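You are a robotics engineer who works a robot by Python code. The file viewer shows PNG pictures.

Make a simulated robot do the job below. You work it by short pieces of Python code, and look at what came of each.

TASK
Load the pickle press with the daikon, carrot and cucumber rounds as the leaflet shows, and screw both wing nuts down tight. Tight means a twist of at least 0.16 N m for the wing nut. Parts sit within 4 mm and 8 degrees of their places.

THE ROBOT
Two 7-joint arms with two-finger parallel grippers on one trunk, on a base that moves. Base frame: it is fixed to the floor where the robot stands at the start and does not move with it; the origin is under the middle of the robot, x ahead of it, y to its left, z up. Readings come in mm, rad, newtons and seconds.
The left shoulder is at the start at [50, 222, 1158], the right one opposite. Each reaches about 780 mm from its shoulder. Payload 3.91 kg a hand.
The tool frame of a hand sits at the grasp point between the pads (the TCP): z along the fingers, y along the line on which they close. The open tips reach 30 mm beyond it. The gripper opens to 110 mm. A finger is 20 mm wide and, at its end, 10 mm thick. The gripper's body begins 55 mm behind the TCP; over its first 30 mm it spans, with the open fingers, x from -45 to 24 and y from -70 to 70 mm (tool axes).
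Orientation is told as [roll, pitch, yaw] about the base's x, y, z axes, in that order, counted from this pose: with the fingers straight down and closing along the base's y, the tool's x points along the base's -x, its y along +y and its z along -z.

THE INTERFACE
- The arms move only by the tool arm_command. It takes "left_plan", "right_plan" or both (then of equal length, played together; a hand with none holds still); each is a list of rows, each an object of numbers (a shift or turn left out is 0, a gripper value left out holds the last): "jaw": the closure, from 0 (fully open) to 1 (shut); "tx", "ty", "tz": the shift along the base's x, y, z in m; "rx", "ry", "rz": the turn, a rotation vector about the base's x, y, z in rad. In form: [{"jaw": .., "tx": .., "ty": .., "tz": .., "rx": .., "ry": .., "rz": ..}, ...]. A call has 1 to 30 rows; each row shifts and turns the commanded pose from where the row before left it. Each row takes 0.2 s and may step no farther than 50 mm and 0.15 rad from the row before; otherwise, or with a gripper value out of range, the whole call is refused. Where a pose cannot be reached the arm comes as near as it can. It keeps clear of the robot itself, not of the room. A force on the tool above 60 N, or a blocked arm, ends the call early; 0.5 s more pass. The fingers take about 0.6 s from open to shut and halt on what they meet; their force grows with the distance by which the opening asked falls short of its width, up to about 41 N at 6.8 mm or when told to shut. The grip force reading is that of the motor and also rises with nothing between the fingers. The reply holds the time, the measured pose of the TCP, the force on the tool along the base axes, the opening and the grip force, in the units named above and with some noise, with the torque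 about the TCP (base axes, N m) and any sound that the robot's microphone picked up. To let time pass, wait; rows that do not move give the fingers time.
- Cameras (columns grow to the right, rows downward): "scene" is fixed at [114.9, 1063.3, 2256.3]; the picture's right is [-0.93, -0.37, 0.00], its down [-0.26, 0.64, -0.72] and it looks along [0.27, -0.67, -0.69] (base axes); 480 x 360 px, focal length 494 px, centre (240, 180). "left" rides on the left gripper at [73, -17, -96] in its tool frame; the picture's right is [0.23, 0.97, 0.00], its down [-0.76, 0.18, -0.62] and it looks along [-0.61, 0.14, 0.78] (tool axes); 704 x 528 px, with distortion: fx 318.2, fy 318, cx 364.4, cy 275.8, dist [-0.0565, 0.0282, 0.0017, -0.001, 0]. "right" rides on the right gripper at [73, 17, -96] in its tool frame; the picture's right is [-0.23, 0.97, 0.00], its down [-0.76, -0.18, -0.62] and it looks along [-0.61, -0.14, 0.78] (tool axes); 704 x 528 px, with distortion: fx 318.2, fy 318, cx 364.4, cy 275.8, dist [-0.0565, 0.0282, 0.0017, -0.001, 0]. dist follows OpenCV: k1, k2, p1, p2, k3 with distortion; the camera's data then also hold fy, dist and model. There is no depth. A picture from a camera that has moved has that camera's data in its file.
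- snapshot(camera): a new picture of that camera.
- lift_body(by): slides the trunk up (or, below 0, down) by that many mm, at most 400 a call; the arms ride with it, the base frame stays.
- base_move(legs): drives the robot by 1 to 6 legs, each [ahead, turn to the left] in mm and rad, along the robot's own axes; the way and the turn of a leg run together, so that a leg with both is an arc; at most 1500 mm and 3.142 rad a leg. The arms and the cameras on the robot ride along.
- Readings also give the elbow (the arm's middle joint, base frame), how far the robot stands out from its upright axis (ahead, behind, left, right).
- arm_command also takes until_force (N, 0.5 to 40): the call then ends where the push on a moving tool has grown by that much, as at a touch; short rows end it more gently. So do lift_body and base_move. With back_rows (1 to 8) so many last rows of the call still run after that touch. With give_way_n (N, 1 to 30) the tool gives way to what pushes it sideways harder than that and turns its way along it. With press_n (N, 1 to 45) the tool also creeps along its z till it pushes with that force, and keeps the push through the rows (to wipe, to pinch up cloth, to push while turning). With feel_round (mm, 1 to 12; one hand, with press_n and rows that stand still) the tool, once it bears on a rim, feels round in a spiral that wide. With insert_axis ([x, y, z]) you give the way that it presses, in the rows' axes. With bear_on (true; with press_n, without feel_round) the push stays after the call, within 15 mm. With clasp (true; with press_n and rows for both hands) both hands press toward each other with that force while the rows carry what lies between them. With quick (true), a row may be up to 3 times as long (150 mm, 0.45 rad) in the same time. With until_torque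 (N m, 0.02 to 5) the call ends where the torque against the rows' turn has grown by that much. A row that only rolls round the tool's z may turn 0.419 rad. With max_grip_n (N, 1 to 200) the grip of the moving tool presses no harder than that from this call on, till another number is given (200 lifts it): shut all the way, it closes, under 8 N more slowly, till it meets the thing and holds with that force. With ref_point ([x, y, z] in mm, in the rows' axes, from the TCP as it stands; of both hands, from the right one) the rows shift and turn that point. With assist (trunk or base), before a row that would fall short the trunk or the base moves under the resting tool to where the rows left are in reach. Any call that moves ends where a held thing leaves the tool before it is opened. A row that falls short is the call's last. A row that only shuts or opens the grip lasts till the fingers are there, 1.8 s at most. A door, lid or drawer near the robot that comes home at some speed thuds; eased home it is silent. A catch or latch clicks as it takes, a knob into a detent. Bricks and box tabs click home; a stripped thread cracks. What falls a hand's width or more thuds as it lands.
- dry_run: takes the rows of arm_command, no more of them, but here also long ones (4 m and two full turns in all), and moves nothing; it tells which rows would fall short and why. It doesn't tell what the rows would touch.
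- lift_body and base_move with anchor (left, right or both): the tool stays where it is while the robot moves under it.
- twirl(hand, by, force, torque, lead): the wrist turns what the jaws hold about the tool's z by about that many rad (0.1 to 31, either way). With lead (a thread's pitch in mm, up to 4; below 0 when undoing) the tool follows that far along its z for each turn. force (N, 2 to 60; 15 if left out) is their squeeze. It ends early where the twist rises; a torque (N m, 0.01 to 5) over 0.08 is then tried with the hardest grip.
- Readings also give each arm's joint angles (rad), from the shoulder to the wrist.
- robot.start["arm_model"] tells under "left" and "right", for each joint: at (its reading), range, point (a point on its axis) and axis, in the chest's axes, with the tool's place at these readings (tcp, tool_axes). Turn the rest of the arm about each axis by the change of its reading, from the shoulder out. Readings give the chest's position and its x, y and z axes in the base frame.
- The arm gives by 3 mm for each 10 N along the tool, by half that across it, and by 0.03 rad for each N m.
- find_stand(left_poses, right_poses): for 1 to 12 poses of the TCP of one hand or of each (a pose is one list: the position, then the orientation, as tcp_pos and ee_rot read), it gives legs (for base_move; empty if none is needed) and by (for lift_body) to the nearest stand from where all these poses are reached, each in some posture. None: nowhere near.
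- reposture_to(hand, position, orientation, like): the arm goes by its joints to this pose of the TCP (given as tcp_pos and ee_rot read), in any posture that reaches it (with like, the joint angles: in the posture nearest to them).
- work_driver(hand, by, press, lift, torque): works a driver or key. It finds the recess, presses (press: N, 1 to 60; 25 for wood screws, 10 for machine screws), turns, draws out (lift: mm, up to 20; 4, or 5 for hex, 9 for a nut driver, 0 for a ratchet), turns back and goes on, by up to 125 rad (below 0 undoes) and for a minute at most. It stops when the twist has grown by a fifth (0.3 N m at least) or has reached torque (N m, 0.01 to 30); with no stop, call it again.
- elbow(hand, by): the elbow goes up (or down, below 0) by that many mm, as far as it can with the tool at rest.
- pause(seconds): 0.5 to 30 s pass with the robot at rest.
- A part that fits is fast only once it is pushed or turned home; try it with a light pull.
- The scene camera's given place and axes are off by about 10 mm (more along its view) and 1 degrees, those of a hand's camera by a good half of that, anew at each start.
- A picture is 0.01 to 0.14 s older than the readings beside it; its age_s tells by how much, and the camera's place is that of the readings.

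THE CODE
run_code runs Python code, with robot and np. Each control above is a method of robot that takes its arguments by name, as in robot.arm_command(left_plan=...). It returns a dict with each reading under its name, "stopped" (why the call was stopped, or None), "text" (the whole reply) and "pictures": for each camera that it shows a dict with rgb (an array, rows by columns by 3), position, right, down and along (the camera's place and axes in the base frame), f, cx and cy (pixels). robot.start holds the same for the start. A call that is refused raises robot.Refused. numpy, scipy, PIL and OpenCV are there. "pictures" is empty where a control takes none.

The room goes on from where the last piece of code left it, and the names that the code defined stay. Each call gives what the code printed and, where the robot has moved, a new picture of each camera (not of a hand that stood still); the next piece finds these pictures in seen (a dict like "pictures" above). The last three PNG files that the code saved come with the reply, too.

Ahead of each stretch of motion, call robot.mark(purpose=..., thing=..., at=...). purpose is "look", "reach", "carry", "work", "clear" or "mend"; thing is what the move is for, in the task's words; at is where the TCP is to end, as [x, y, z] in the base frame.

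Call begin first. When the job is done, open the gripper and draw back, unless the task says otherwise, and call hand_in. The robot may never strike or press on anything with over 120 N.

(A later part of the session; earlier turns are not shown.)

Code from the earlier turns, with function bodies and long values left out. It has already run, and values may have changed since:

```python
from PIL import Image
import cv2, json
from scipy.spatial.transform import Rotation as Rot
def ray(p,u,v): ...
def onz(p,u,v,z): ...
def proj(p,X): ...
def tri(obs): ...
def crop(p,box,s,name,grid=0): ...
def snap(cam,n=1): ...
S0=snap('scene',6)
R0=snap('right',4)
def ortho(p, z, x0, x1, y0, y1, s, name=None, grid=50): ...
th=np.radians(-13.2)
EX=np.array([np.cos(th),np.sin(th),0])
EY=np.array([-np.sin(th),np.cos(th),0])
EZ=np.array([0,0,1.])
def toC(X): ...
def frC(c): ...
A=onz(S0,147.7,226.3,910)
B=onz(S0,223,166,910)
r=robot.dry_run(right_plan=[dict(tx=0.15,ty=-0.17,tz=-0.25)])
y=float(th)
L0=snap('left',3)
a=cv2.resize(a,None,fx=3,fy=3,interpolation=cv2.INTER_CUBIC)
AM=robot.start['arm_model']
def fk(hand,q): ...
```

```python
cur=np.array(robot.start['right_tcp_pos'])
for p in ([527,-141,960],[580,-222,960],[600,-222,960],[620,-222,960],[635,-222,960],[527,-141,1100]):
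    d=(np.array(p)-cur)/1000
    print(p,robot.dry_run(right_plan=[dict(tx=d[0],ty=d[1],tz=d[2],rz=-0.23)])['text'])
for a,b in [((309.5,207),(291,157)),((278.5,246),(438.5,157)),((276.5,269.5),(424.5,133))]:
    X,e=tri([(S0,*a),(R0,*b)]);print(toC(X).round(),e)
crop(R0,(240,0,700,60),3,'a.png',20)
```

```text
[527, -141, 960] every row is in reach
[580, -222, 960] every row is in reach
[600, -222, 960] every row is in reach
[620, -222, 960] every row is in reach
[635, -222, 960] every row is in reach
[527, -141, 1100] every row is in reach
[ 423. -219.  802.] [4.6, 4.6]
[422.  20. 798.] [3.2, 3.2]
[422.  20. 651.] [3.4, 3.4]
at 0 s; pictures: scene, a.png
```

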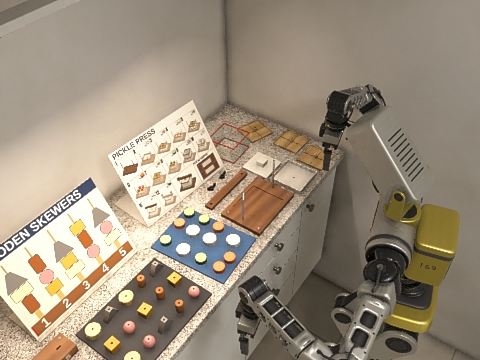

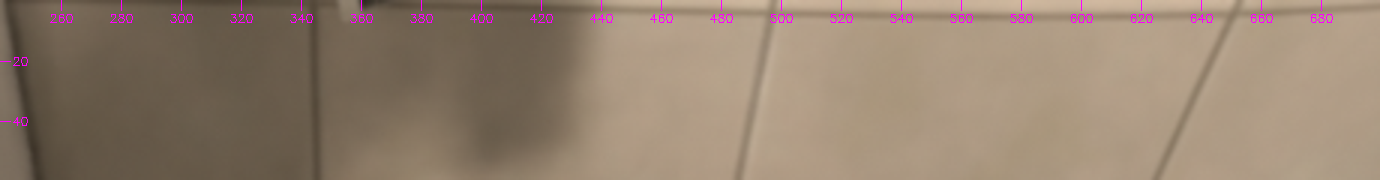

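```python
from scipy.optimize import least_squares
R_0=np.diag([-1.,1,-1])
def rpy2R(rpy): return Rot.from_euler('xyz',rpy).as_matrix()@R_0
def R2rpy(R): return Rot.from_matrix(R@R_0.T).as_euler('xyz')
def ik(hand,T,R,q0,chest,psi=0,elb=None,it=60):
    Rz=Rot.from_euler('z',psi).as_matrix()
    Tt=Rz.T@(np.array(T,float)-chest); Rt=Rz.T@R; q=np.array(q0,float); rng=np.array(AM[hand]['range'])
    for i in range(it):
        t,Rr,Pp,Ax=fk(hand,q)
        e=np.r_[(Tt-t)/300,Rot.from_matrix(Rt@Rr.T).as_rotvec()]
        J=np.vstack([np.cross(Ax,t-Pp).T/300,Ax.T])
        if elb is not None:
            je=np.array([np.cross(Ax[k],Pp[3]-Pp[k])[2] if k<3 else 0 for k in range(7)])/300
            J=np.vstack([J,je]); e=np.r_[e,(elb-chest[2]-Pp[3][2])/300]
        if np.abs(e).max()<1e-4: break
        dq=J.T@np.linalg.solve(J@J.T+1e-4*np.eye(len(e)),e); dq*=min(1,0.3/np.abs(dq).max())
        q=np.clip(q+dq,rng[:,0],rng[:,1])
    return q,np.abs(e).max(),Rz@Pp[3]+chest
qR=AM['right']['at'];qL=AM['left']['at']
for ch in ([190,20,1158],[190,20,1220]):
  ch=np.array(ch,float);print(ch)
  for n,p in dict(trayL=[466,-277,945,0],trayN=[388,-326,945,-1.57],mat1=[410,-490,945,0],mat2=[525,-545,945,0],mat3=[690,-555,945,-.35],press=[527,-141,1000,0],pressT=[527,-141,1000,-1.57],rodR=[505,-239,1080,0]).items():
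    out=[]
    for ez in (-100,-50,0,50,100,150,200):
        q,e,E=ik('right',p[:3],rpy2R([0,0,th+p[3]]),[1.3,1.4,-1.2,1.9,-1.4,1.6,-1.7],ch,0,ch[2]+ez)
        out.append(f"{ez}:{toC(E)[1]:.0f}({q[6]:.1f})" if e<2e-3 else f"{ez}:--")
    print(n,' '.join(out))
```

```text
[ 190.   20. 1158.]
trayL -100:-405(-2.0) -50:-418(-2.0) 0:-420(-2.0) 50:-- 100:-- 150:-- 200:--
trayN -100:-- -50:-- 0:-- 50:-- 100:-- 150:-- 200:--
mat1 -100:-420(-2.9) -50:-- 0:-436(-2.9) 50:-433(-2.9) 100:-- 150:-- 200:--
mat2 -100:-- -50:-- 0:-432(-3.0) 50:-- 100:-- 150:-- 200:--
mat3 -100:-- -50:-312(-3.0) 0:-323(-2.9) 50:-- 100:-- 150:-- 200:--
press -100:-- -50:-293(-1.5) 0:-304(-1.6) 50:-304(-1.6) 100:-296(-1.6) 150:-277(-1.7) 200:-242(-1.8)
pressT -100:-- -50:-293(0.0) 0:-303(0.0) 50:-304(-0.0) 100:-296(-0.0) 150:-276(-0.1) 200:-242(-0.2)
rodR -100:-- -50:-- 0:-372(-1.8) 50:-382(-1.9) 100:-381(-1.9) 150:-367(-2.0) 200:--
[ 190.   20. 1220.]
trayL -100:-409(-2.1) -50:-417(-2.0) 0:-414(-1.9) 50:-- 100:-- 150:-- 200:--
trayN -100:-- -50:-- 0:-- 50:-- 100:-- 150:-- 200:--
mat1 -100:-418(-3.0) -50:-- 0:-438(-2.9) 50:-436(-2.9) 100:-- 150:-- 200:--
mat2 -100:-- -50:-- 0:-429(-3.0) 50:-- 100:-- 150:-- 200:--
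mat3 -100:-- -50:-310(-3.0) 0:-- 50:-- 100:-- 150:-- 200:--
press -100:-295(-1.6) -50:-304(-1.6) 0:-304(-1.6) 50:-294(-1.5) 100:-274(-1.6) 150:-241(-1.6) 200:--
pressT -100:-295(-0.0) -50:-304(-0.0) 0:-304(0.0) 50:-294(0.0) 100:-274(0.0) 150:-241(-0.0) 200:--
rodR -100:-- -50:-374(-1.8) 0:-386(-1.8) 50:-387(-1.9) 100:-378(-1.9) 150:-- 200:--
at 0 s; pictures: none, as the robot has not moved
```

```python
CAMN={'left':dict(p=np.array([73,-17,-96.])),'right':dict(p=np.array([73,17,-96.]))}
for h,p in (('left',L0),('right',R0)):
    s=robot.snapshot(camera=h); 
    print(s['text'][:300]); print({k:v for k,v in s.items() if k not in('pictures','text')}.keys())
def camax(sg):
    a=np.radians(38.6);b=np.radians(13.13)*sg
    Rz=Rot.from_euler('z',-b).as_matrix()
    return Rz@np.array([0,1.,0]),Rz@np.array([-np.cos(a),0,-np.sin(a)]),Rz@np.array([-np.sin(a),0,np.cos(a)])
for h,sg in (('left',1),('right',-1)):
    CAMN[h]['R']=np.array(camax(sg)).T; print(CAMN[h]['R'].T.round(3))
def vcam(h,T,R,C=None):
    C=C or CAMN[h]; M=R@C['R']
    return dict(position=np.array(T)+R@C['p'],right=M[:,0],down=M[:,1],along=M[:,2],f=318.2,fy=318.0,cx=364.4,cy=275.8,dist=np.array([-0.0565,0.0282,0.0017,-0.001,0]))
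LF=np.array([[860,100,910],[738,-298,910],[880,-342,1170],[1006,56,1163]],float)
a=L0['rgb'].copy()
for (T,pit,yaw),c in zip([([690,10,1200],-55,-38),([700,0,1210],-62,-38),([680,10,1230],-58,-40)],[(255,0,0),(0,255,0),(0,0,255)]):
    R=rpy2R([0,np.radians(pit),np.radians(yaw)]); v=vcam('left',T,R)
    uv=proj(v,LF); cv2.polylines(a,[uv.astype(np.int32)],True,c,1)
    q,e,E=ik('left',T,R,qL,np.array([205,70,1158.])); print(v['position'].round(),q.round(2),round(e,4),E.round(),(np.array(T)-190*R[:,2]).round())
Image.fromarray(a).save('a.png')
```

```text
taken
dict_keys(['stopped', 'taken'])
taken
dict_keys(['stopped', 'taken'])
[[ 0.227  0.974  0.   ]
 [-0.761  0.178 -0.624]
 [-0.608  0.142  0.782]]
[[-0.227  0.974  0.   ]
 [-0.761 -0.178 -0.624]
 [-0.608 -0.142  0.782]]
[ 585.   71. 1195.] [ 1.65  0.32 -1.15  1.81 -2.09  1.33 -2.32] 0.0001 [ 542.  367. 1190.] [ 567.  106. 1309.]
[ 596.   60. 1191.] [ 1.63  0.31 -1.16  1.82 -2.21  1.23 -2.28] 0.0 [ 543.  367. 1184.] [ 568.  103. 1299.]
[ 577.   74. 1219.] [ 1.69  0.33 -1.11  1.82 -2.06  1.31 -2.34] 0.0 [ 540.  371. 1201.] [ 557.  114. 1331.]
at 0 s; pictures: a.png
```

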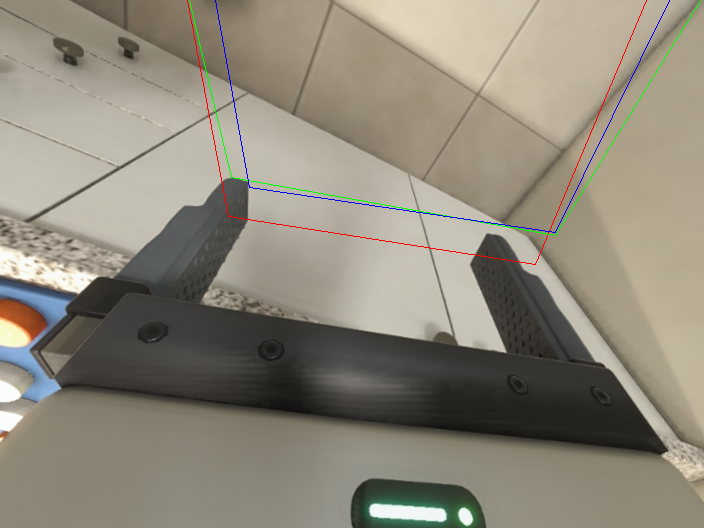

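```python
a=L0['rgb'].copy()
for (T,pit,yaw),c in zip([([690,10,1200],-44,-38),([680,10,1220],-46,-38),([680,20,1240],-44,-40)],[(255,0,0),(0,255,0),(0,0,255)]):
    R=rpy2R([0,np.radians(pit),np.radians(yaw)]); v=vcam('left',T,R)
    uv=proj(v,LF); cv2.polylines(a,[uv.astype(np.int32)],True,c,1); print(uv.round().tolist())
Image.fromarray(a).save('a.png')
ST=dict(robot.start)
CMD={h:[np.array(ST[h+'_tcp_pos'],float),rpy2R(ST[h+'_ee_rot'])] for h in('left','right')}
JAW={'left':0.,'right':0.}
def meas(h,r=None):
    r=r or ST; return np.array(r[h+'_tcp_pos'],float),rpy2R(r[h+'_ee_rot'])
def sync(h): CMD[h]=list(meas(h))
def Y(deg,pitch=0,roll=0): return rpy2R([np.radians(roll),np.radians(pitch),np.radians(deg)])
def jw(mm): return float(np.clip(1-mm/110,0,1))
def path(h,wps,vmax=45,wmax=0.14,blend=30,ease=True,n=None):
    """wps: list of (pos,R or None,jaw or None) -> list of (pos,R,jaw) per row"""
    P=[CMD[h][0].copy()];Rs=[CMD[h][1]];J=[JAW[h]]
    for w in wps:
        P.append(np.array(w[0],float));Rs.append(Rs[-1] if len(w)<2 or w[1] is None else w[1]);J.append(J[-1] if len(w)<3 or w[2] is None else w[2])
    P=np.array(P);m=len(P)-1
    rv=[Rot.from_matrix(Rs[i+1]@Rs[i].T).as_rotvec() for i in range(m)]
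    Ls=np.array([max(np.linalg.norm(P[i+1]-P[i])/vmax,np.linalg.norm(rv[i])/wmax,1e-3) for i in range(m)])
    cum=np.r_[0,np.cumsum(Ls)]
    def lin(s):
        i=min(np.searchsorted(cum,s,side='right')-1,m-1);f=(s-cum[i])/Ls[i]
        return P[i]+f*(P[i+1]-P[i]),Rot.from_rotvec(f*rv[i]).as_matrix()@Rs[i],J[i]+f*(J[i+1]-J[i])
    def at(s):
        p,R,j=lin(s)
        for k in range(1,m):
            d0=np.linalg.norm(P[k]-P[k-1]);d1=np.linalg.norm(P[k+1]-P[k])
            if d0<1 or d1<1: continue
            b0=min(blend,d0/2)/d0*Ls[k-1];b1=min(blend,d1/2)/d1*Ls[k]
            if cum[k]-b0<s<cum[k]+b1:
                t=(s-cum[k]+b0)/(b0+b1); A=lin(cum[k]-b0)[0];B=lin(cum[k]+b1)[0]
                p=(1-t)**2*A+2*t*(1-t)*P[k]+t*t*B
        return p,R,j
    tot=cum[-1]
    N=n or max(1,int(np.ceil(tot+(1.2 if ease else 0))))
    while True:
        w=np.ones(N)
        if ease and N>=3: w[0]=0.6;w[-1]=0.35;w[-2]=0.8
        ss=np.cumsum(w)/w.sum()*tot
        out=[at(s) for s in ss]; prev=(P[0],Rs[0]);ok=True
        for p,R,j in out:
            if np.linalg.norm(p-prev[0])>49.5 or Rot.from_matrix(R@prev[1].T).magnitude()>0.149: ok=False
            prev=(p,R)
        if ok: return out
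        N+=1
def torows(h,poses,start=None):
    rows=[];p0,R0_=start or CMD[h]
    for p,R,j in poses:
        d=(p-p0)/1000;w=Rot.from_matrix(R@R0_.T).as_rotvec()
        rows.append(dict(jaw=float(np.clip(j,0,1)),tx=float(d[0]),ty=float(d[1]),tz=float(d[2]),rx=float(w[0]),ry=float(w[1]),rz=float(w[2])));p0,R0_=p,R
    return rows
def upd(r):
    global ST
    ST={**ST,**r}; return r
def rep(h,r=None):
    r=r or ST
    print(f"{h}: t={r['time_s']} tcp={r[h+'_tcp_pos']} cmd={CMD[h][0].round(1).tolist()} rot={np.degrees(r[h+'_ee_rot']).round(1).tolist()} F={r[h+'_force']} T={r[h+'_ft_torque']} w={r[h+'_grip_width']} gf={r[h+'_finger_force']} q={np.round(r[h+'_joint angles'],2).tolist()} elbC={toC(r[h+'_elbow']).round().tolist()} stop={r['stopped']}")
    ex=[l for l in r['text'].split('\n') if not l.startswith(('left_','right_','time_s','trunk','robot x','stands','chest'))]
    if ex: print('  ',ex)
def run(plans,quiet=False,**kw):
    N=max(len(v) for v in plans.values())
    plans={h:v+[v[-1]]*(N-len(v)) for h,v in plans.items()}
    for i in range(0,N,30):
        r=robot.arm_command(**{h+'_plan':torows(h,v[i:i+30]) for h,v in plans.items()},**kw); upd(r)
        for h,v in plans.items():
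            last=v[i:i+30][-1]; CMD[h]=[last[0].copy(),last[1].copy()]; JAW[h]=last[2]
            if r['stopped']: sync(h)
        if r['stopped']: break
    if not quiet or r['stopped']:
        for h in plans: rep(h)
    return r
def go(h,wps,pk={},**kw): return run({h:path(h,wps,**pk)},**kw)
def dry(h,wps,**pk): return robot.dry_run(**{h+'_plan':torows(h,path(h,wps,**pk))[:30]})['text']
Tl=np.array([680,15,1225])-np.array([205,70,0])
wl=[([372,330,1120],Y(-8,-12)),(Tl,Y(-39,-45))]
print(dry('left',wl)); print(ik('left',Tl,Y(-39,-45),qL,np.array([0,0,1158.])))
```

```text
[[603.0, -10.0], [191.0, 19.0], [220.0, 264.0], [527.0, 300.0]]
[[615.0, -35.0], [201.0, -3.0], [230.0, 244.0], [530.0, 278.0]]
[[599.0, -39.0], [211.0, 9.0], [237.0, 242.0], [531.0, 269.0]]
every row is in reach
(array([ 1.74507104,  0.2506681 , -1.08979555,  1.66008274, -1.88027806,
        1.48939467, -2.43121381]), np.float64(7.465420813856067e-05), array([ 336.70544129,  278.88534958, 1217.93863412]))
at 0 s; pictures: scene, a.png
```

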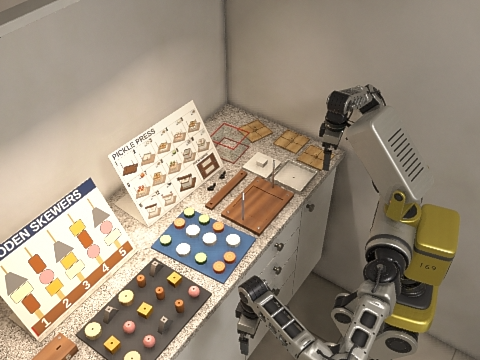

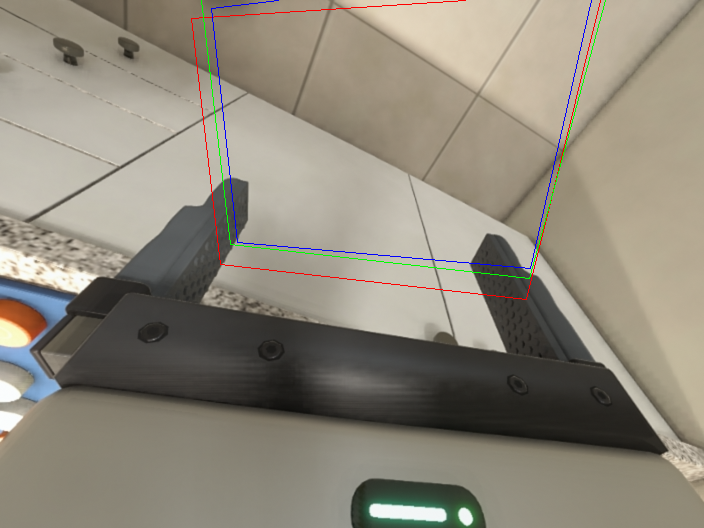

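```python
Tl=np.array([680,15,1220])-np.array([205,70,0])
robot.mark(purpose="look",thing="leaflet",at=Tl.tolist())
r=go('left',[([372,320,1130],Y(-8,-12)),(Tl,Y(-37,-41))],pk=dict(blend=80))
L1=snap('left',3); VIEWS={'left':[],'right':[]}
def keep(h,p,tag): p=dict(p); p['tcp'],p['Rt']=meas(h); p['tag']=tag; VIEWS[h].append(p); return p
L1=keep('left',L1,'predrive'); R0['tcp'],R0['Rt']=meas('right',robot.start); R0['tag']='start'; VIEWS['right'].append(R0)
print(r['text'])
```

```text
left: t=3.4 tcp=[474.5, -53.7, 1220.4] cmd=[475.0, -55.0, 1220.0] rot=[0.1, -40.8, -36.7] F=[-0.1, -0.4, 0.3] T=[0.0, 0.0, -0.01] w=110.0 gf=0.1 q=[1.81, 0.23, -1.15, 1.61, -1.8, 1.51, -2.4] elbC=[260.0, 343.0, 1236.0] stop=None
   ["left joints allow a turn about the tool's z of: [0.524, -5.585]"]
time_s: 3.4
left_tcp_pos: [474.5, -53.7, 1220.4]
left_ee_rot: [0.002, -0.712, -0.641]
left_force: [-0.1, -0.4, 0.3]
left_ft_torque: [0.0, 0.0, -0.01]
left_grip_width: 110.0
left_finger_force: 0.1
left_joint angles: [1.81, 0.234, -1.154, 1.607, -1.805, 1.511, -2.403]
left_elbow: [331.8, 274.0, 1235.9]
right_tcp_pos: [295.1, -173.0, 1223.1]
right_ee_rot: [0.0, 0.001, 0.001]
right_force: [-0.1, 0.9, -0.5]
right_ft_torque: [0.0, 0.01, -0.03]
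right_grip_width: 110.0
right_finger_force: 0.0
right_joint angles: [2.119, 0.796, -1.253, 1.97, -0.878, 2.014, -1.74]
right_elbow: [237.2, -421.4, 1275.7]
left joints allow a turn about the tool's z of: [0.524, -5.585]
trunk travel left (down, up): [-400.0, 82.0]
robot x, y, heading: [0.9, 2.2, -0.001]
stands out: [534.0, 293.0, 338.0, 487.0]
chest position: [-0.3, 0.1, 1156.5]
chest axes: [[1.0, 0.0, 0.0], [0.0, 1.0, -0.0001], [0.0, 0.0001, 1.0]]
at 3 s; pictures: scene, left
```

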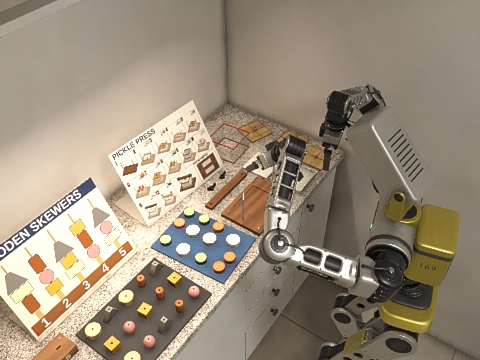

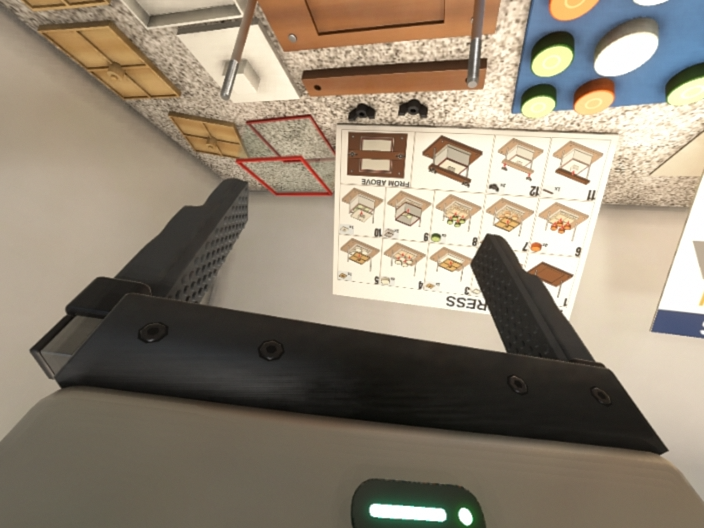

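```python
S1=snap('scene',3)
a=cv2.resize(S1['rgb'],None,fx=5,fy=5,interpolation=cv2.INTER_CUBIC)
for z,c in ((0,(255,0,0)),(300,(0,255,0)),(600,(0,255,255))):
  for x in (0,100,200,300):
    for yy in (-200,-100,0,100,200):
        u,v=(proj(S0,[x,yy,z])[0]+.5)*5; cv2.circle(a,(int(u),int(v)),3,c,-1); cv2.putText(a,f'{x},{yy}',(int(u),int(v)),0,0.4,c,1)
Image.fromarray(a[1200:,1200:]).save('a.png')
```

```text
at 3 s; pictures: a.png
```

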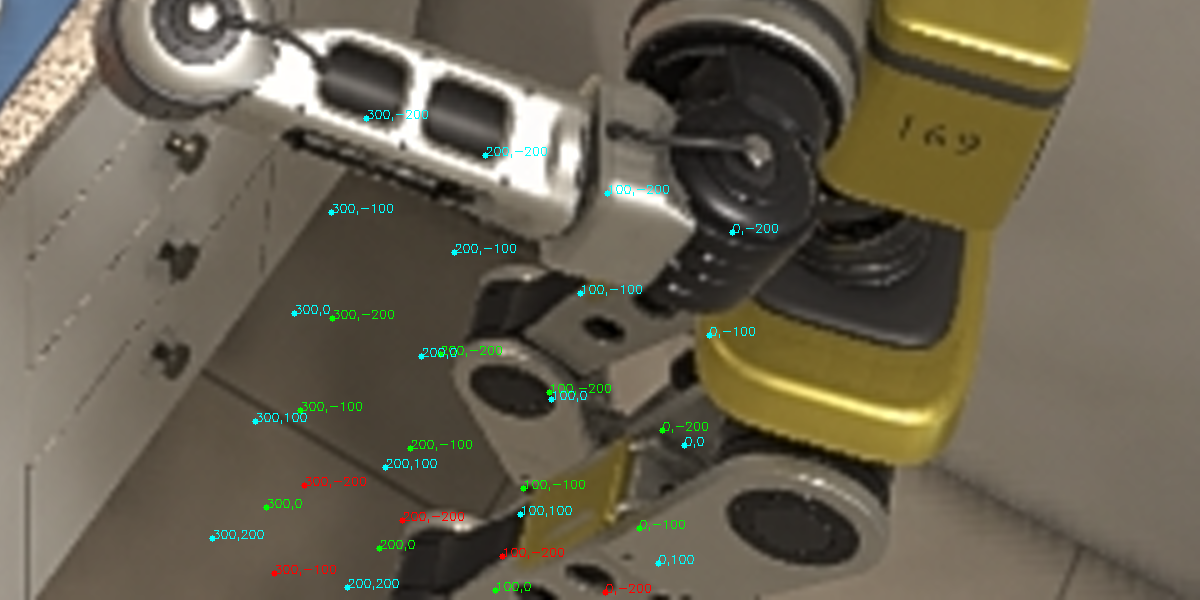

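```python
robot.mark(purpose="reach",thing="pickle press",at=[673,15,1220])
r=upd(robot.base_move(legs=[[107,0.68],[107,-0.68]])); print(r['text'])
sync('left');sync('right')
L2=keep('left',snap('left',5),'leaflet'); R2=keep('right',snap('right',4),'afterdrive')
Image.fromarray(L2['rgb'][:320,150:650][::-1,::-1]).resize((1500,960),Image.LANCZOS).save('a.png')
```

```text
time_s: 9.9
left_tcp_pos: [591.3, 203.3, 1219.5]
left_ee_rot: [0.0, -0.71, -0.216]
left_force: [-0.4, 0.2, -0.7]
left_ft_torque: [-0.01, -0.03, 0.03]
left_grip_width: 110.0
left_finger_force: 0.0
left_joint angles: [1.808, 0.236, -1.154, 1.607, -1.806, 1.51, -2.403]
left_elbow: [326.1, 444.7, 1233.0]
right_tcp_pos: [474.6, 20.5, 1222.3]
right_ee_rot: [0.0, 0.0, 0.426]
right_force: [-0.7, 0.4, 0.2]
right_ft_torque: [0.0, 0.01, 0.03]
right_grip_width: 110.0
right_finger_force: 0.0
right_joint angles: [2.119, 0.794, -1.253, 1.97, -0.878, 2.012, -1.738]
right_elbow: [524.0, -226.8, 1277.3]
trunk travel left (down, up): [-398.0, 84.0]
robot x, y, heading: [136.4, 55.6, 0.425]
stands out: [535.0, 293.0, 339.0, 487.0]
chest position: [135.2, 56.5, 1155.1]
chest axes: [[0.9111, 0.4123, 0.0], [-0.4123, 0.9111, 0.0], [0.0, 0.0, 1.0]]
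stops so far: 1
stopped in leg 2: the robot was blocked (the scanner: something stands in the base's way); the commanded pose is now the measured one
at 10 s; pictures: scene, right, left, a.png
```

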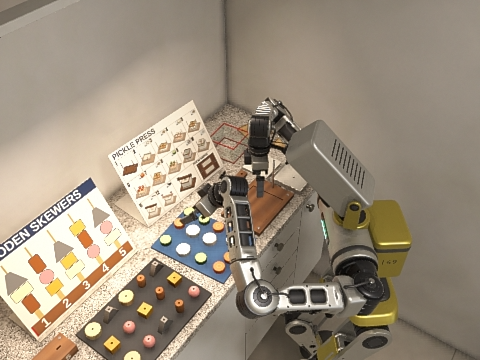

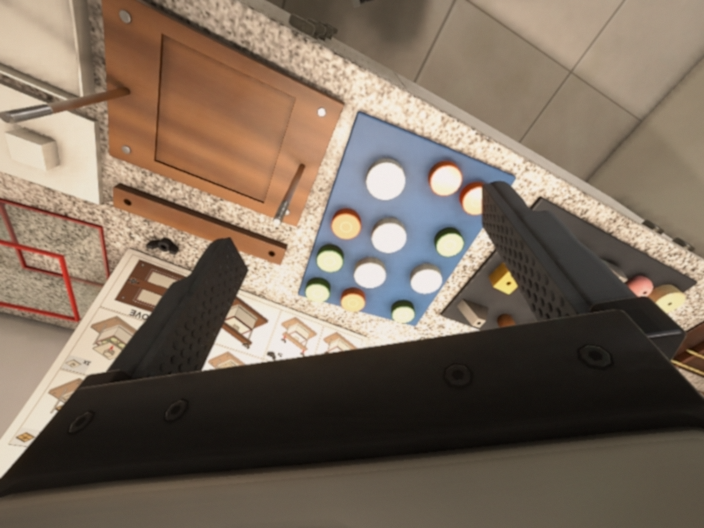

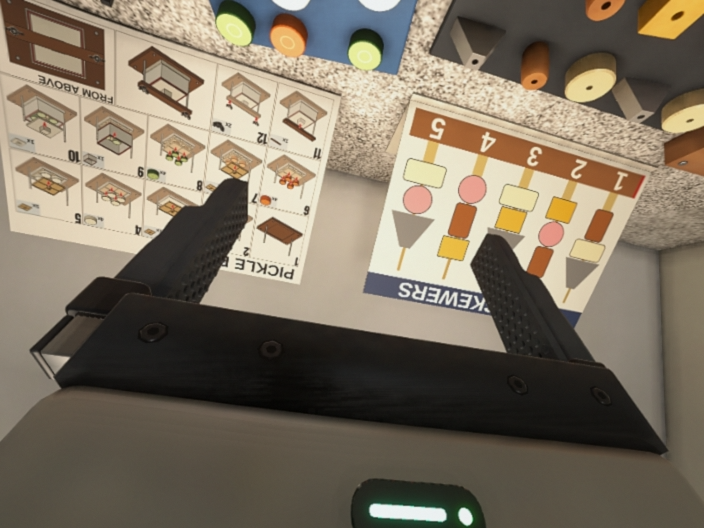

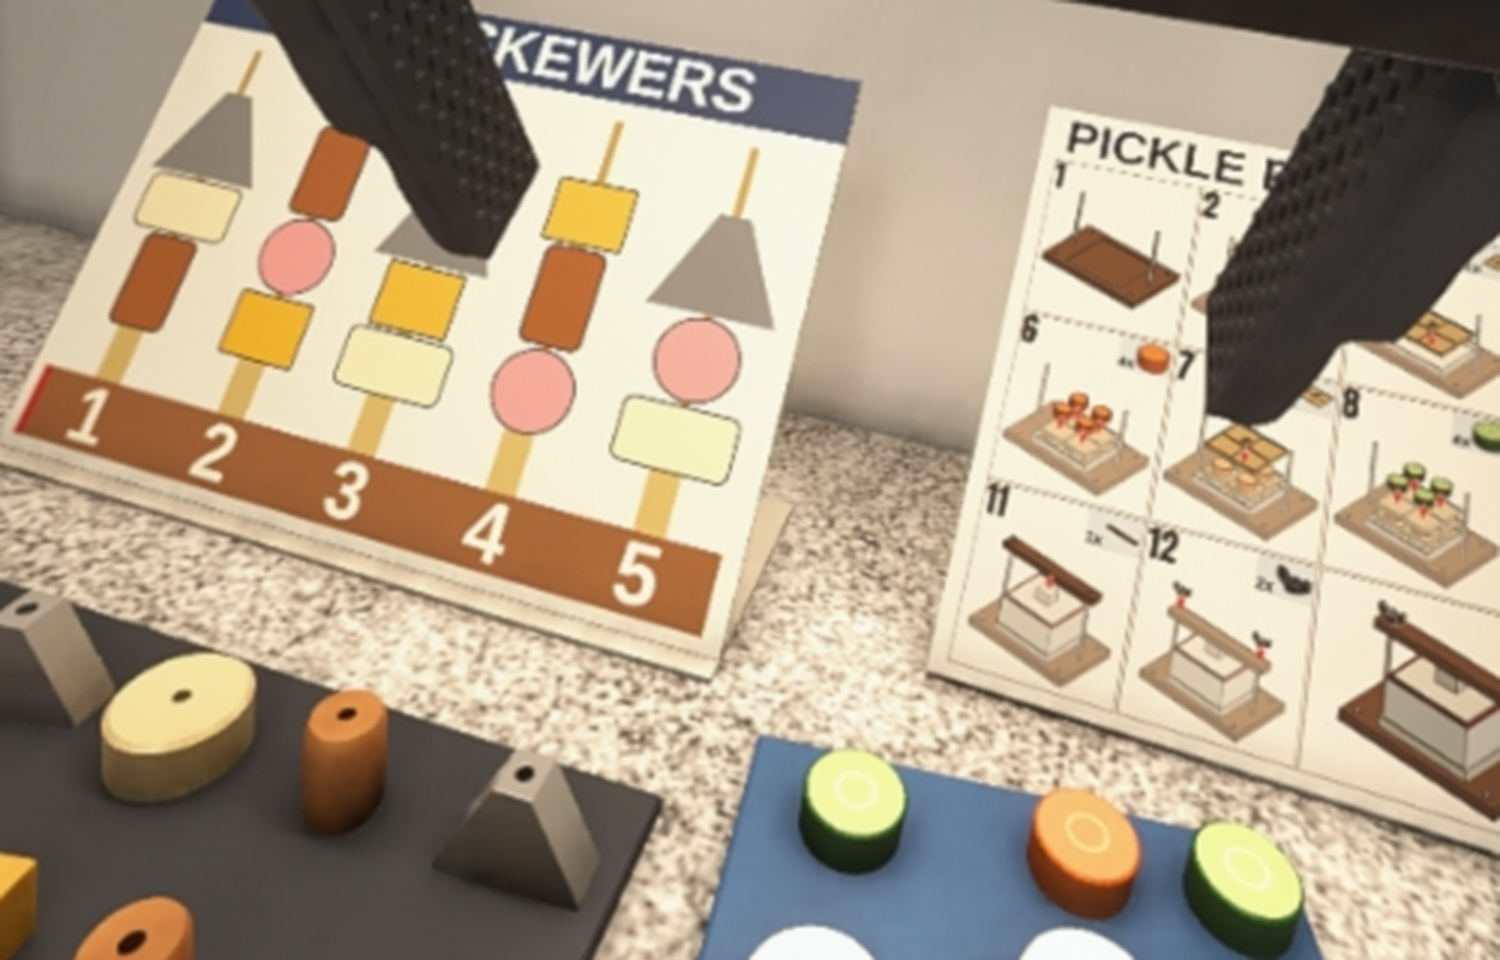

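```python
def leaflet(p,corners,name,s=3.6):
    K=np.array([[p['f'],0,p['cx']],[0,p['fy'],p['cy']],[0,0,1]])
    un=cv2.undistortPoints(np.array(corners,float)[None],K,np.array(p['dist']))[0]
    W,H=int(420*s),int(297*s)
    Hm=cv2.getPerspectiveTransform(np.float32([[0,0],[W,0],[W,H],[0,H]]),np.float32(un))
    g=np.stack(np.meshgrid(np.arange(W),np.arange(H)),-1).astype(np.float32).reshape(-1,1,2)
    n=cv2.perspectiveTransform(g,Hm).reshape(-1,2)
    uv=cv2.projectPoints(np.c_[n,np.ones(len(n))].astype(float),np.zeros(3),np.zeros(3),K,np.array(p['dist']))[0].reshape(H,W,2).astype(np.float32)
    Image.fromarray(cv2.remap(p['rgb'],uv[...,0],uv[...,1],cv2.INTER_LANCZOS4)).save(name)
leaflet(L2,[(300,284),(10,231),(-12,-8),(340,94)],'a.png')
leaflet(L1,[(572,321),(332,294),(337,124),(618,135)],'b.png')
```

```text
Traceback (most recent call last):
  File "code15", line 11, in <module>
    leaflet(L2,[(300,284),(10,231),(-12,-8),(340,94)],'a.png')
    ~~~~~~~^^^^^^^^^^^^^^^^^^^^^^^^^^^^^^^^^^^^^^^^^^^^^^^^^^^
  File "code15", line 6, in leaflet
    Hm=cv2.getPerspectiveTransform(np.float32([[0,0],[W,0],[W,H],[0,H]]),np.float32(un))
cv2.error: OpenCV(4.12.0) /io/opencv/modules/imgproc/src/imgwarp.cpp:3565: error: (-215:Assertion failed) src.checkVector(2, CV_32F) == 4 && dst.checkVector(2, CV_32F) == 4 in function 'getPerspectiveTransform'
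at 10 s; pictures: none, as the robot has not moved
```

```python
def leaflet(p,corners,name,s=3.6):
    K=np.array([[p['f'],0,p['cx']],[0,p['fy'],p['cy']],[0,0,1]])
    un=cv2.undistortPoints(np.array(corners,float)[:,None],K,np.array(p['dist'])).reshape(-1,2)
    W,H=int(420*s),int(297*s)
    Hm=cv2.getPerspectiveTransform(np.float32([[0,0],[W,0],[W,H],[0,H]]),np.float32(un))
    g=np.stack(np.meshgrid(np.arange(W),np.arange(H)),-1).astype(np.float32).reshape(-1,1,2)
    n=cv2.perspectiveTransform(g,Hm).reshape(-1,2)
    q=dict(p,position=np.zeros(3),right=np.array([1.,0,0]),down=np.array([0,1.,0]),along=np.array([0,0,1.]))
    uv=proj(q,np.c_[n,np.ones(len(n))]).reshape(H,W,2).astype(np.float32)
    Image.fromarray(cv2.remap(p['rgb'],uv[...,0],uv[...,1],cv2.INTER_LANCZOS4)).save(name)
leaflet(L2,[(300,284),(10,231),(-12,-8),(340,94)],'a.png')
leaflet(L1,[(572,321),(332,294),(337,124),(618,135)],'b.png')
```

```text
at 10 s; pictures: a.png, b.png
```

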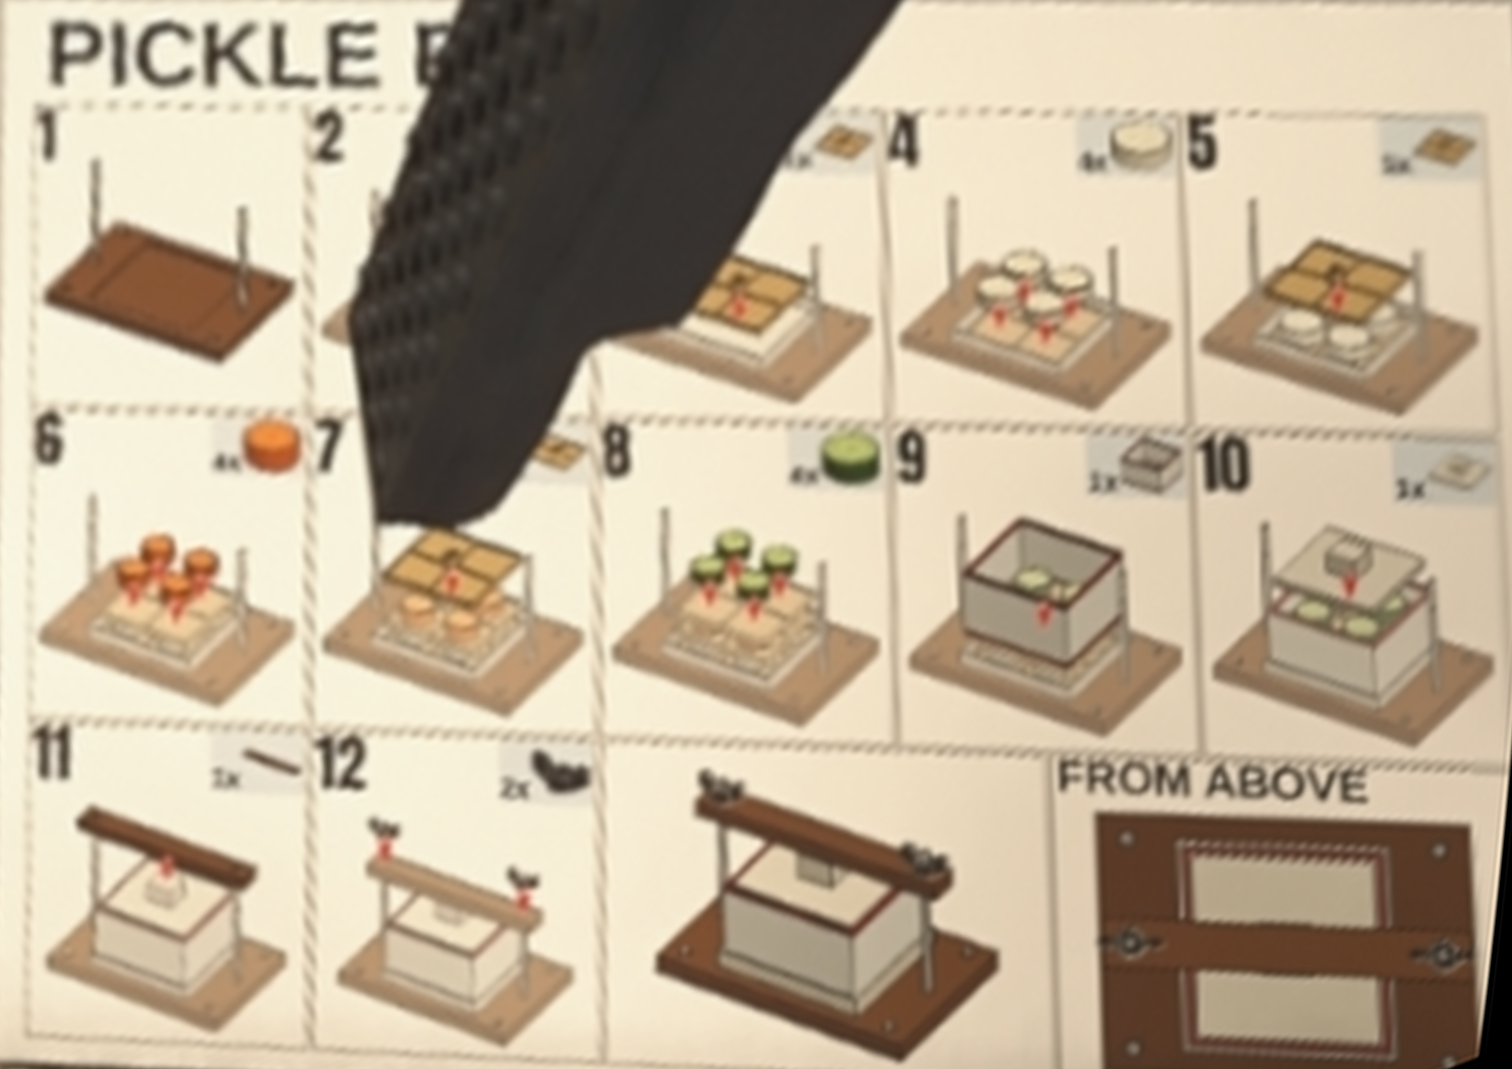

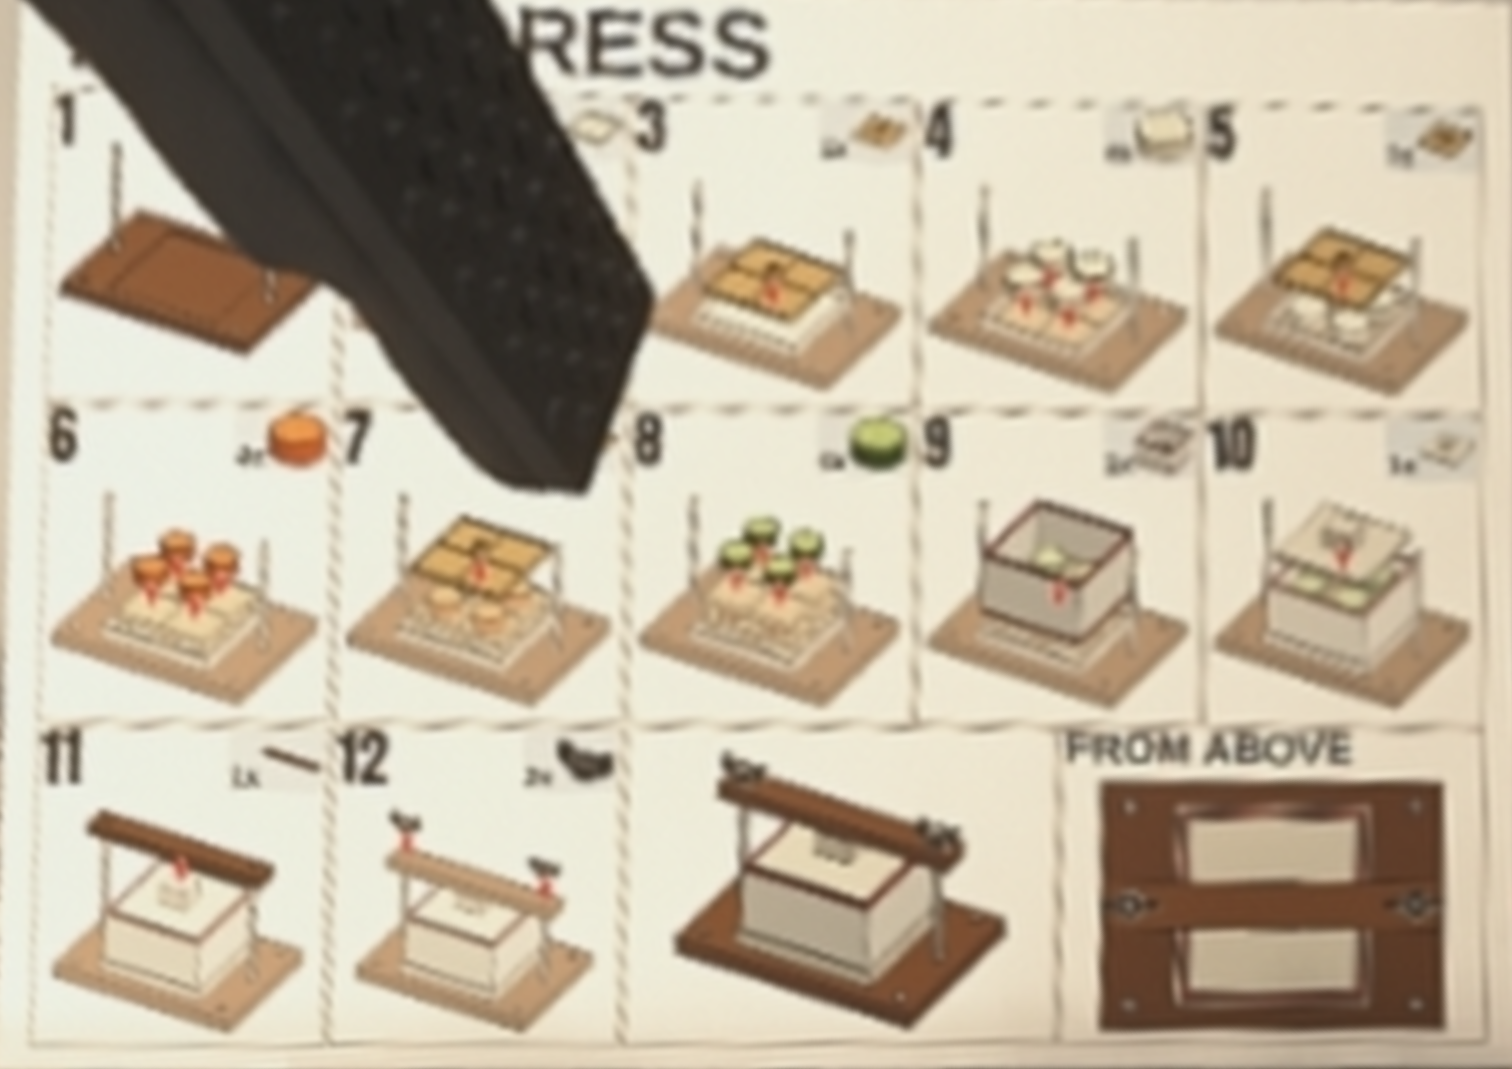

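```python
robot.mark(purpose="reach",thing="pickle press",at=[670,0,1220])
r=upd(robot.base_move(legs=[[0,-0.27],[56,-0.2]])); print(r['text'])
sync('left');sync('right')
L3=keep('left',snap('left',5),'leaflet2'); R3=keep('right',snap('right',4),'afterdrive2')
```

```text
time_s: 13.0
left_tcp_pos: [612.0, 79.0, 1219.3]
left_ee_rot: [0.002, -0.711, -0.478]
left_force: [0.3, -0.4, 0.5]
left_ft_torque: [0.02, 0.05, 0.0]
left_grip_width: 110.0
left_finger_force: 0.1
left_joint angles: [1.808, 0.236, -1.154, 1.607, -1.805, 1.51, -2.403]
left_elbow: [419.5, 381.6, 1234.1]
right_tcp_pos: [454.4, -65.8, 1221.3]
right_ee_rot: [0.002, 0.0, 0.162]
right_force: [0.4, -1.1, 0.4]
right_ft_torque: [0.04, -0.02, -0.01]
right_grip_width: 110.0
right_finger_force: 0.1
right_joint angles: [2.117, 0.794, -1.251, 1.97, -0.878, 2.012, -1.737]
right_elbow: [435.5, -320.0, 1274.7]
trunk travel left (down, up): [-398.0, 84.0]
robot x, y, heading: [137.3, 55.9, 0.165]
stands out: [535.0, 293.0, 339.0, 487.0]
chest position: [135.2, 56.4, 1155.1]
chest axes: [[0.987, 0.1609, 0.0], [-0.1609, 0.987, 0.0], [0.0, 0.0, 1.0]]
stops so far: 2
stopped in leg 2: the robot was blocked (the scanner: something stands in the base's way); the commanded pose is now the measured one
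at 13 s; pictures: scene, right, left
```

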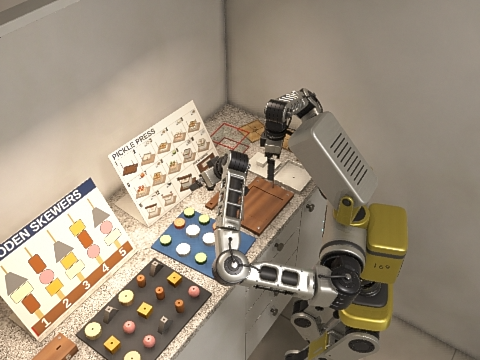

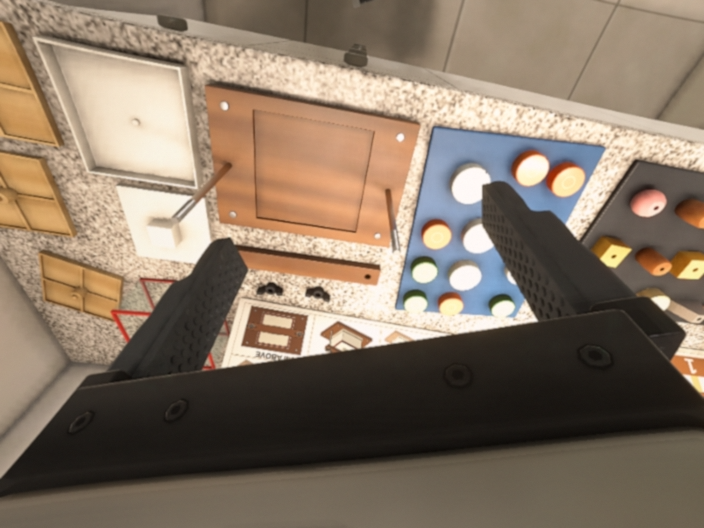

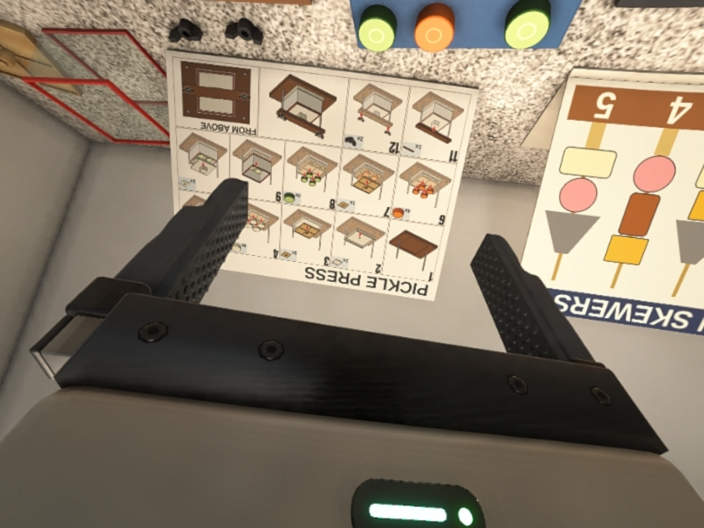

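```python
TH=np.degrees(th)
def C(x,y,z): return frC([x,y,z])
def YC(deg,pitch=0,roll=0): return Y(deg+TH,pitch,roll)
wl=[([400,400,1150],Y(10,0))]
wr=[(C(545,-10,1140),YC(-90),jw(110))]
pr=path('right',wr); pl=path('left',wl,n=len(pr))
print(len(pr),len(pl),robot.dry_run(right_plan=torows('right',pr))['text'],robot.dry_run(left_plan=torows('left',pl))['text'])
for h in ('left','right'):
    for v in VIEWS[h]:
        M=np.array([v['right'],v['down'],v['along']]).T
        print(h,v['tag'],(v['Rt'].T@(v['position']-v['tcp'])).round(2),np.degrees(Rot.from_matrix(CAMN[h]['R'].T@v['Rt'].T@M).as_rotvec()).round(2))
robot.mark(purpose="reach",thing="tray",at=C(584,-229,945).tolist())
r=run({'left':pl,'right':pr})
R4=keep('right',snap('right',4),'overpress')
```

```text
16 16 every row is in reach every row is in reach
left predrive [ 72.33 -18.51 -96.14] [ 0.13 -0.02  0.05]
left leaflet [ 72.23 -18.42 -95.57] [-0.03 -0.03  0.02]
left leaflet2 [ 70.64 -15.35 -96.9 ] [ 0.07 -0.2   0.09]
right start [ 73.48  16.57 -94.33] [-0.03  0.07  0.11]
right afterdrive [ 70.84  17.65 -94.5 ] [-0.01  0.02  0.11]
right afterdrive2 [ 73.77  16.3  -96.77] [ 0.03 -0.05  0.05]
left: t=16.5 tcp=[400.0, 400.5, 1149.1] cmd=[400.0, 400.0, 1150.0] rot=[-0.2, -0.1, 9.9] F=[-0.1, -0.2, 0.0] T=[-0.03, 0.02, 0.0] w=110.0 gf=0.0 q=[1.97, 1.24, -1.34, 2.08, -1.12, 2.02, -2.17] elbC=[75.0, 604.0, 1206.0] stop=None
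   ["left joints allow a turn about the tool's z of: [0.698, -5.236]", "right joints allow a turn about the tool's z of: [3.491, -2.793]", 'stops so far: 2']
right: t=16.5 tcp=[527.6, -133.3, 1139.9] cmd=[528.3, -134.2, 1140.0] rot=[-0.2, 0.1, -103.5] F=[0.2, 0.1, 0.2] T=[-0.01, -0.02, 0.02] w=110.0 gf=0.1 q=[2.33, 1.03, -1.87, 1.98, -1.07, 1.75, -0.23] elbC=[461.0, -280.0, 1272.0] stop=None
   ["left joints allow a turn about the tool's z of: [0.698, -5.236]", "right joints allow a turn about the tool's z of: [3.491, -2.793]", 'stops so far: 2']
at 17 s; pictures: scene, right, left
```

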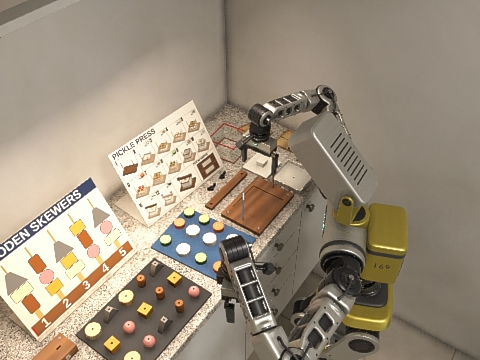

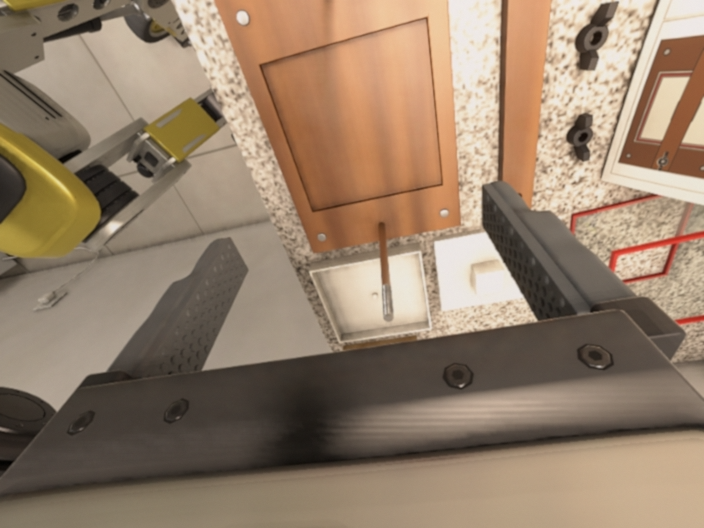

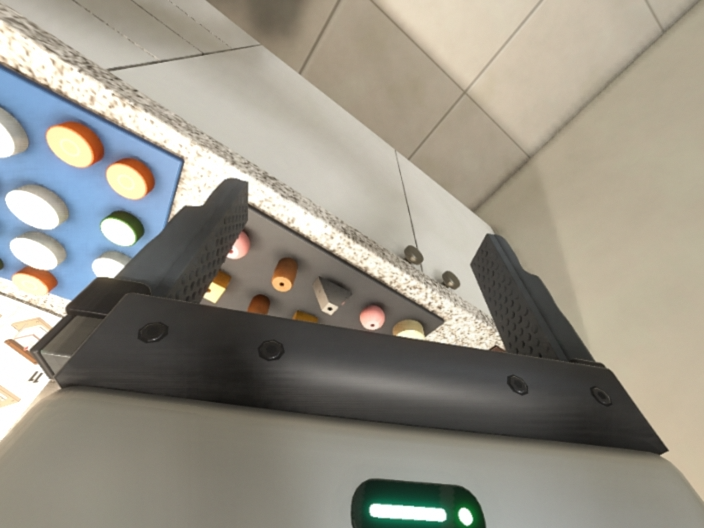

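```python
for i in range(3): print(robot.snapshot(camera='right')['pictures']['right']['position'])
MNT={h:dict(p=CAMN[h]['p'].copy(),R=CAMN[h]['R'].copy()) for h in CAMN}
def cam(v,h='right'):
    T=v['tcp']+v.get('dT',0); R=Rot.from_rotvec(v.get('dR',np.zeros(3))).as_matrix()@v['Rt']
    c=vcam(h,T,R,MNT[h]); c['rgb']=v['rgb']; return c
def orthoC(c,z,x0,x1,y0,y1,s,name=None,grid=0,ret_uv=False):
    xs=x1-np.arange(int((x1-x0)*s))/s; ys=y1-np.arange(int((y1-y0)*s))/s
    XX,YY=np.meshgrid(xs,ys,indexing='ij')
    W=XX.reshape(-1,1)*EX+YY.reshape(-1,1)*EY+np.array([0,0,z])
    uv=proj(c,W).reshape(*XX.shape,2).astype(np.float32)
    bad=(((W-c['position'])@c['along'])/np.linalg.norm(W-c['position'],axis=1)<0.5).reshape(XX.shape); uv[bad]=-50
    a=cv2.remap(c['rgb'],uv[...,0],uv[...,1],cv2.INTER_CUBIC)
    if name:
        b=a.copy()
        if grid:
            gx=np.arange(np.ceil(x0/grid)*grid,x1,grid);gy=np.arange(np.ceil(y0/grid)*grid,y1,grid)
            for x in gx:
                r_=int(round((x1-x)*s)); cv2.putText(b,str(int(x)),(2,r_+4),0,0.4,(255,0,255),1)
                for y_ in gy: cv2.drawMarker(b,(int(round((y1-y_)*s)),r_),(255,0,255),cv2.MARKER_CROSS,5,1)
            for y_ in gy: cv2.putText(b,str(int(y_)),(int(round((y1-y_)*s))-12,12),0,0.4,(255,0,255),1)
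        Image.fromarray(b).save(name)
    return (a,uv) if ret_uv else a
ims=[orthoC(cam(v),910,400,850,-500,350,0.9) for v in VIEWS['right']]
Image.fromarray(np.vstack([np.hstack(ims[:2]),np.hstack(ims[2:4])])).save('a.png')
```

```text
[ 561.8  -67.4 1236.2]
[ 561.8  -67.4 1236.2]
[ 561.8  -67.4 1236.2]
at 17 s; pictures: a.png
```

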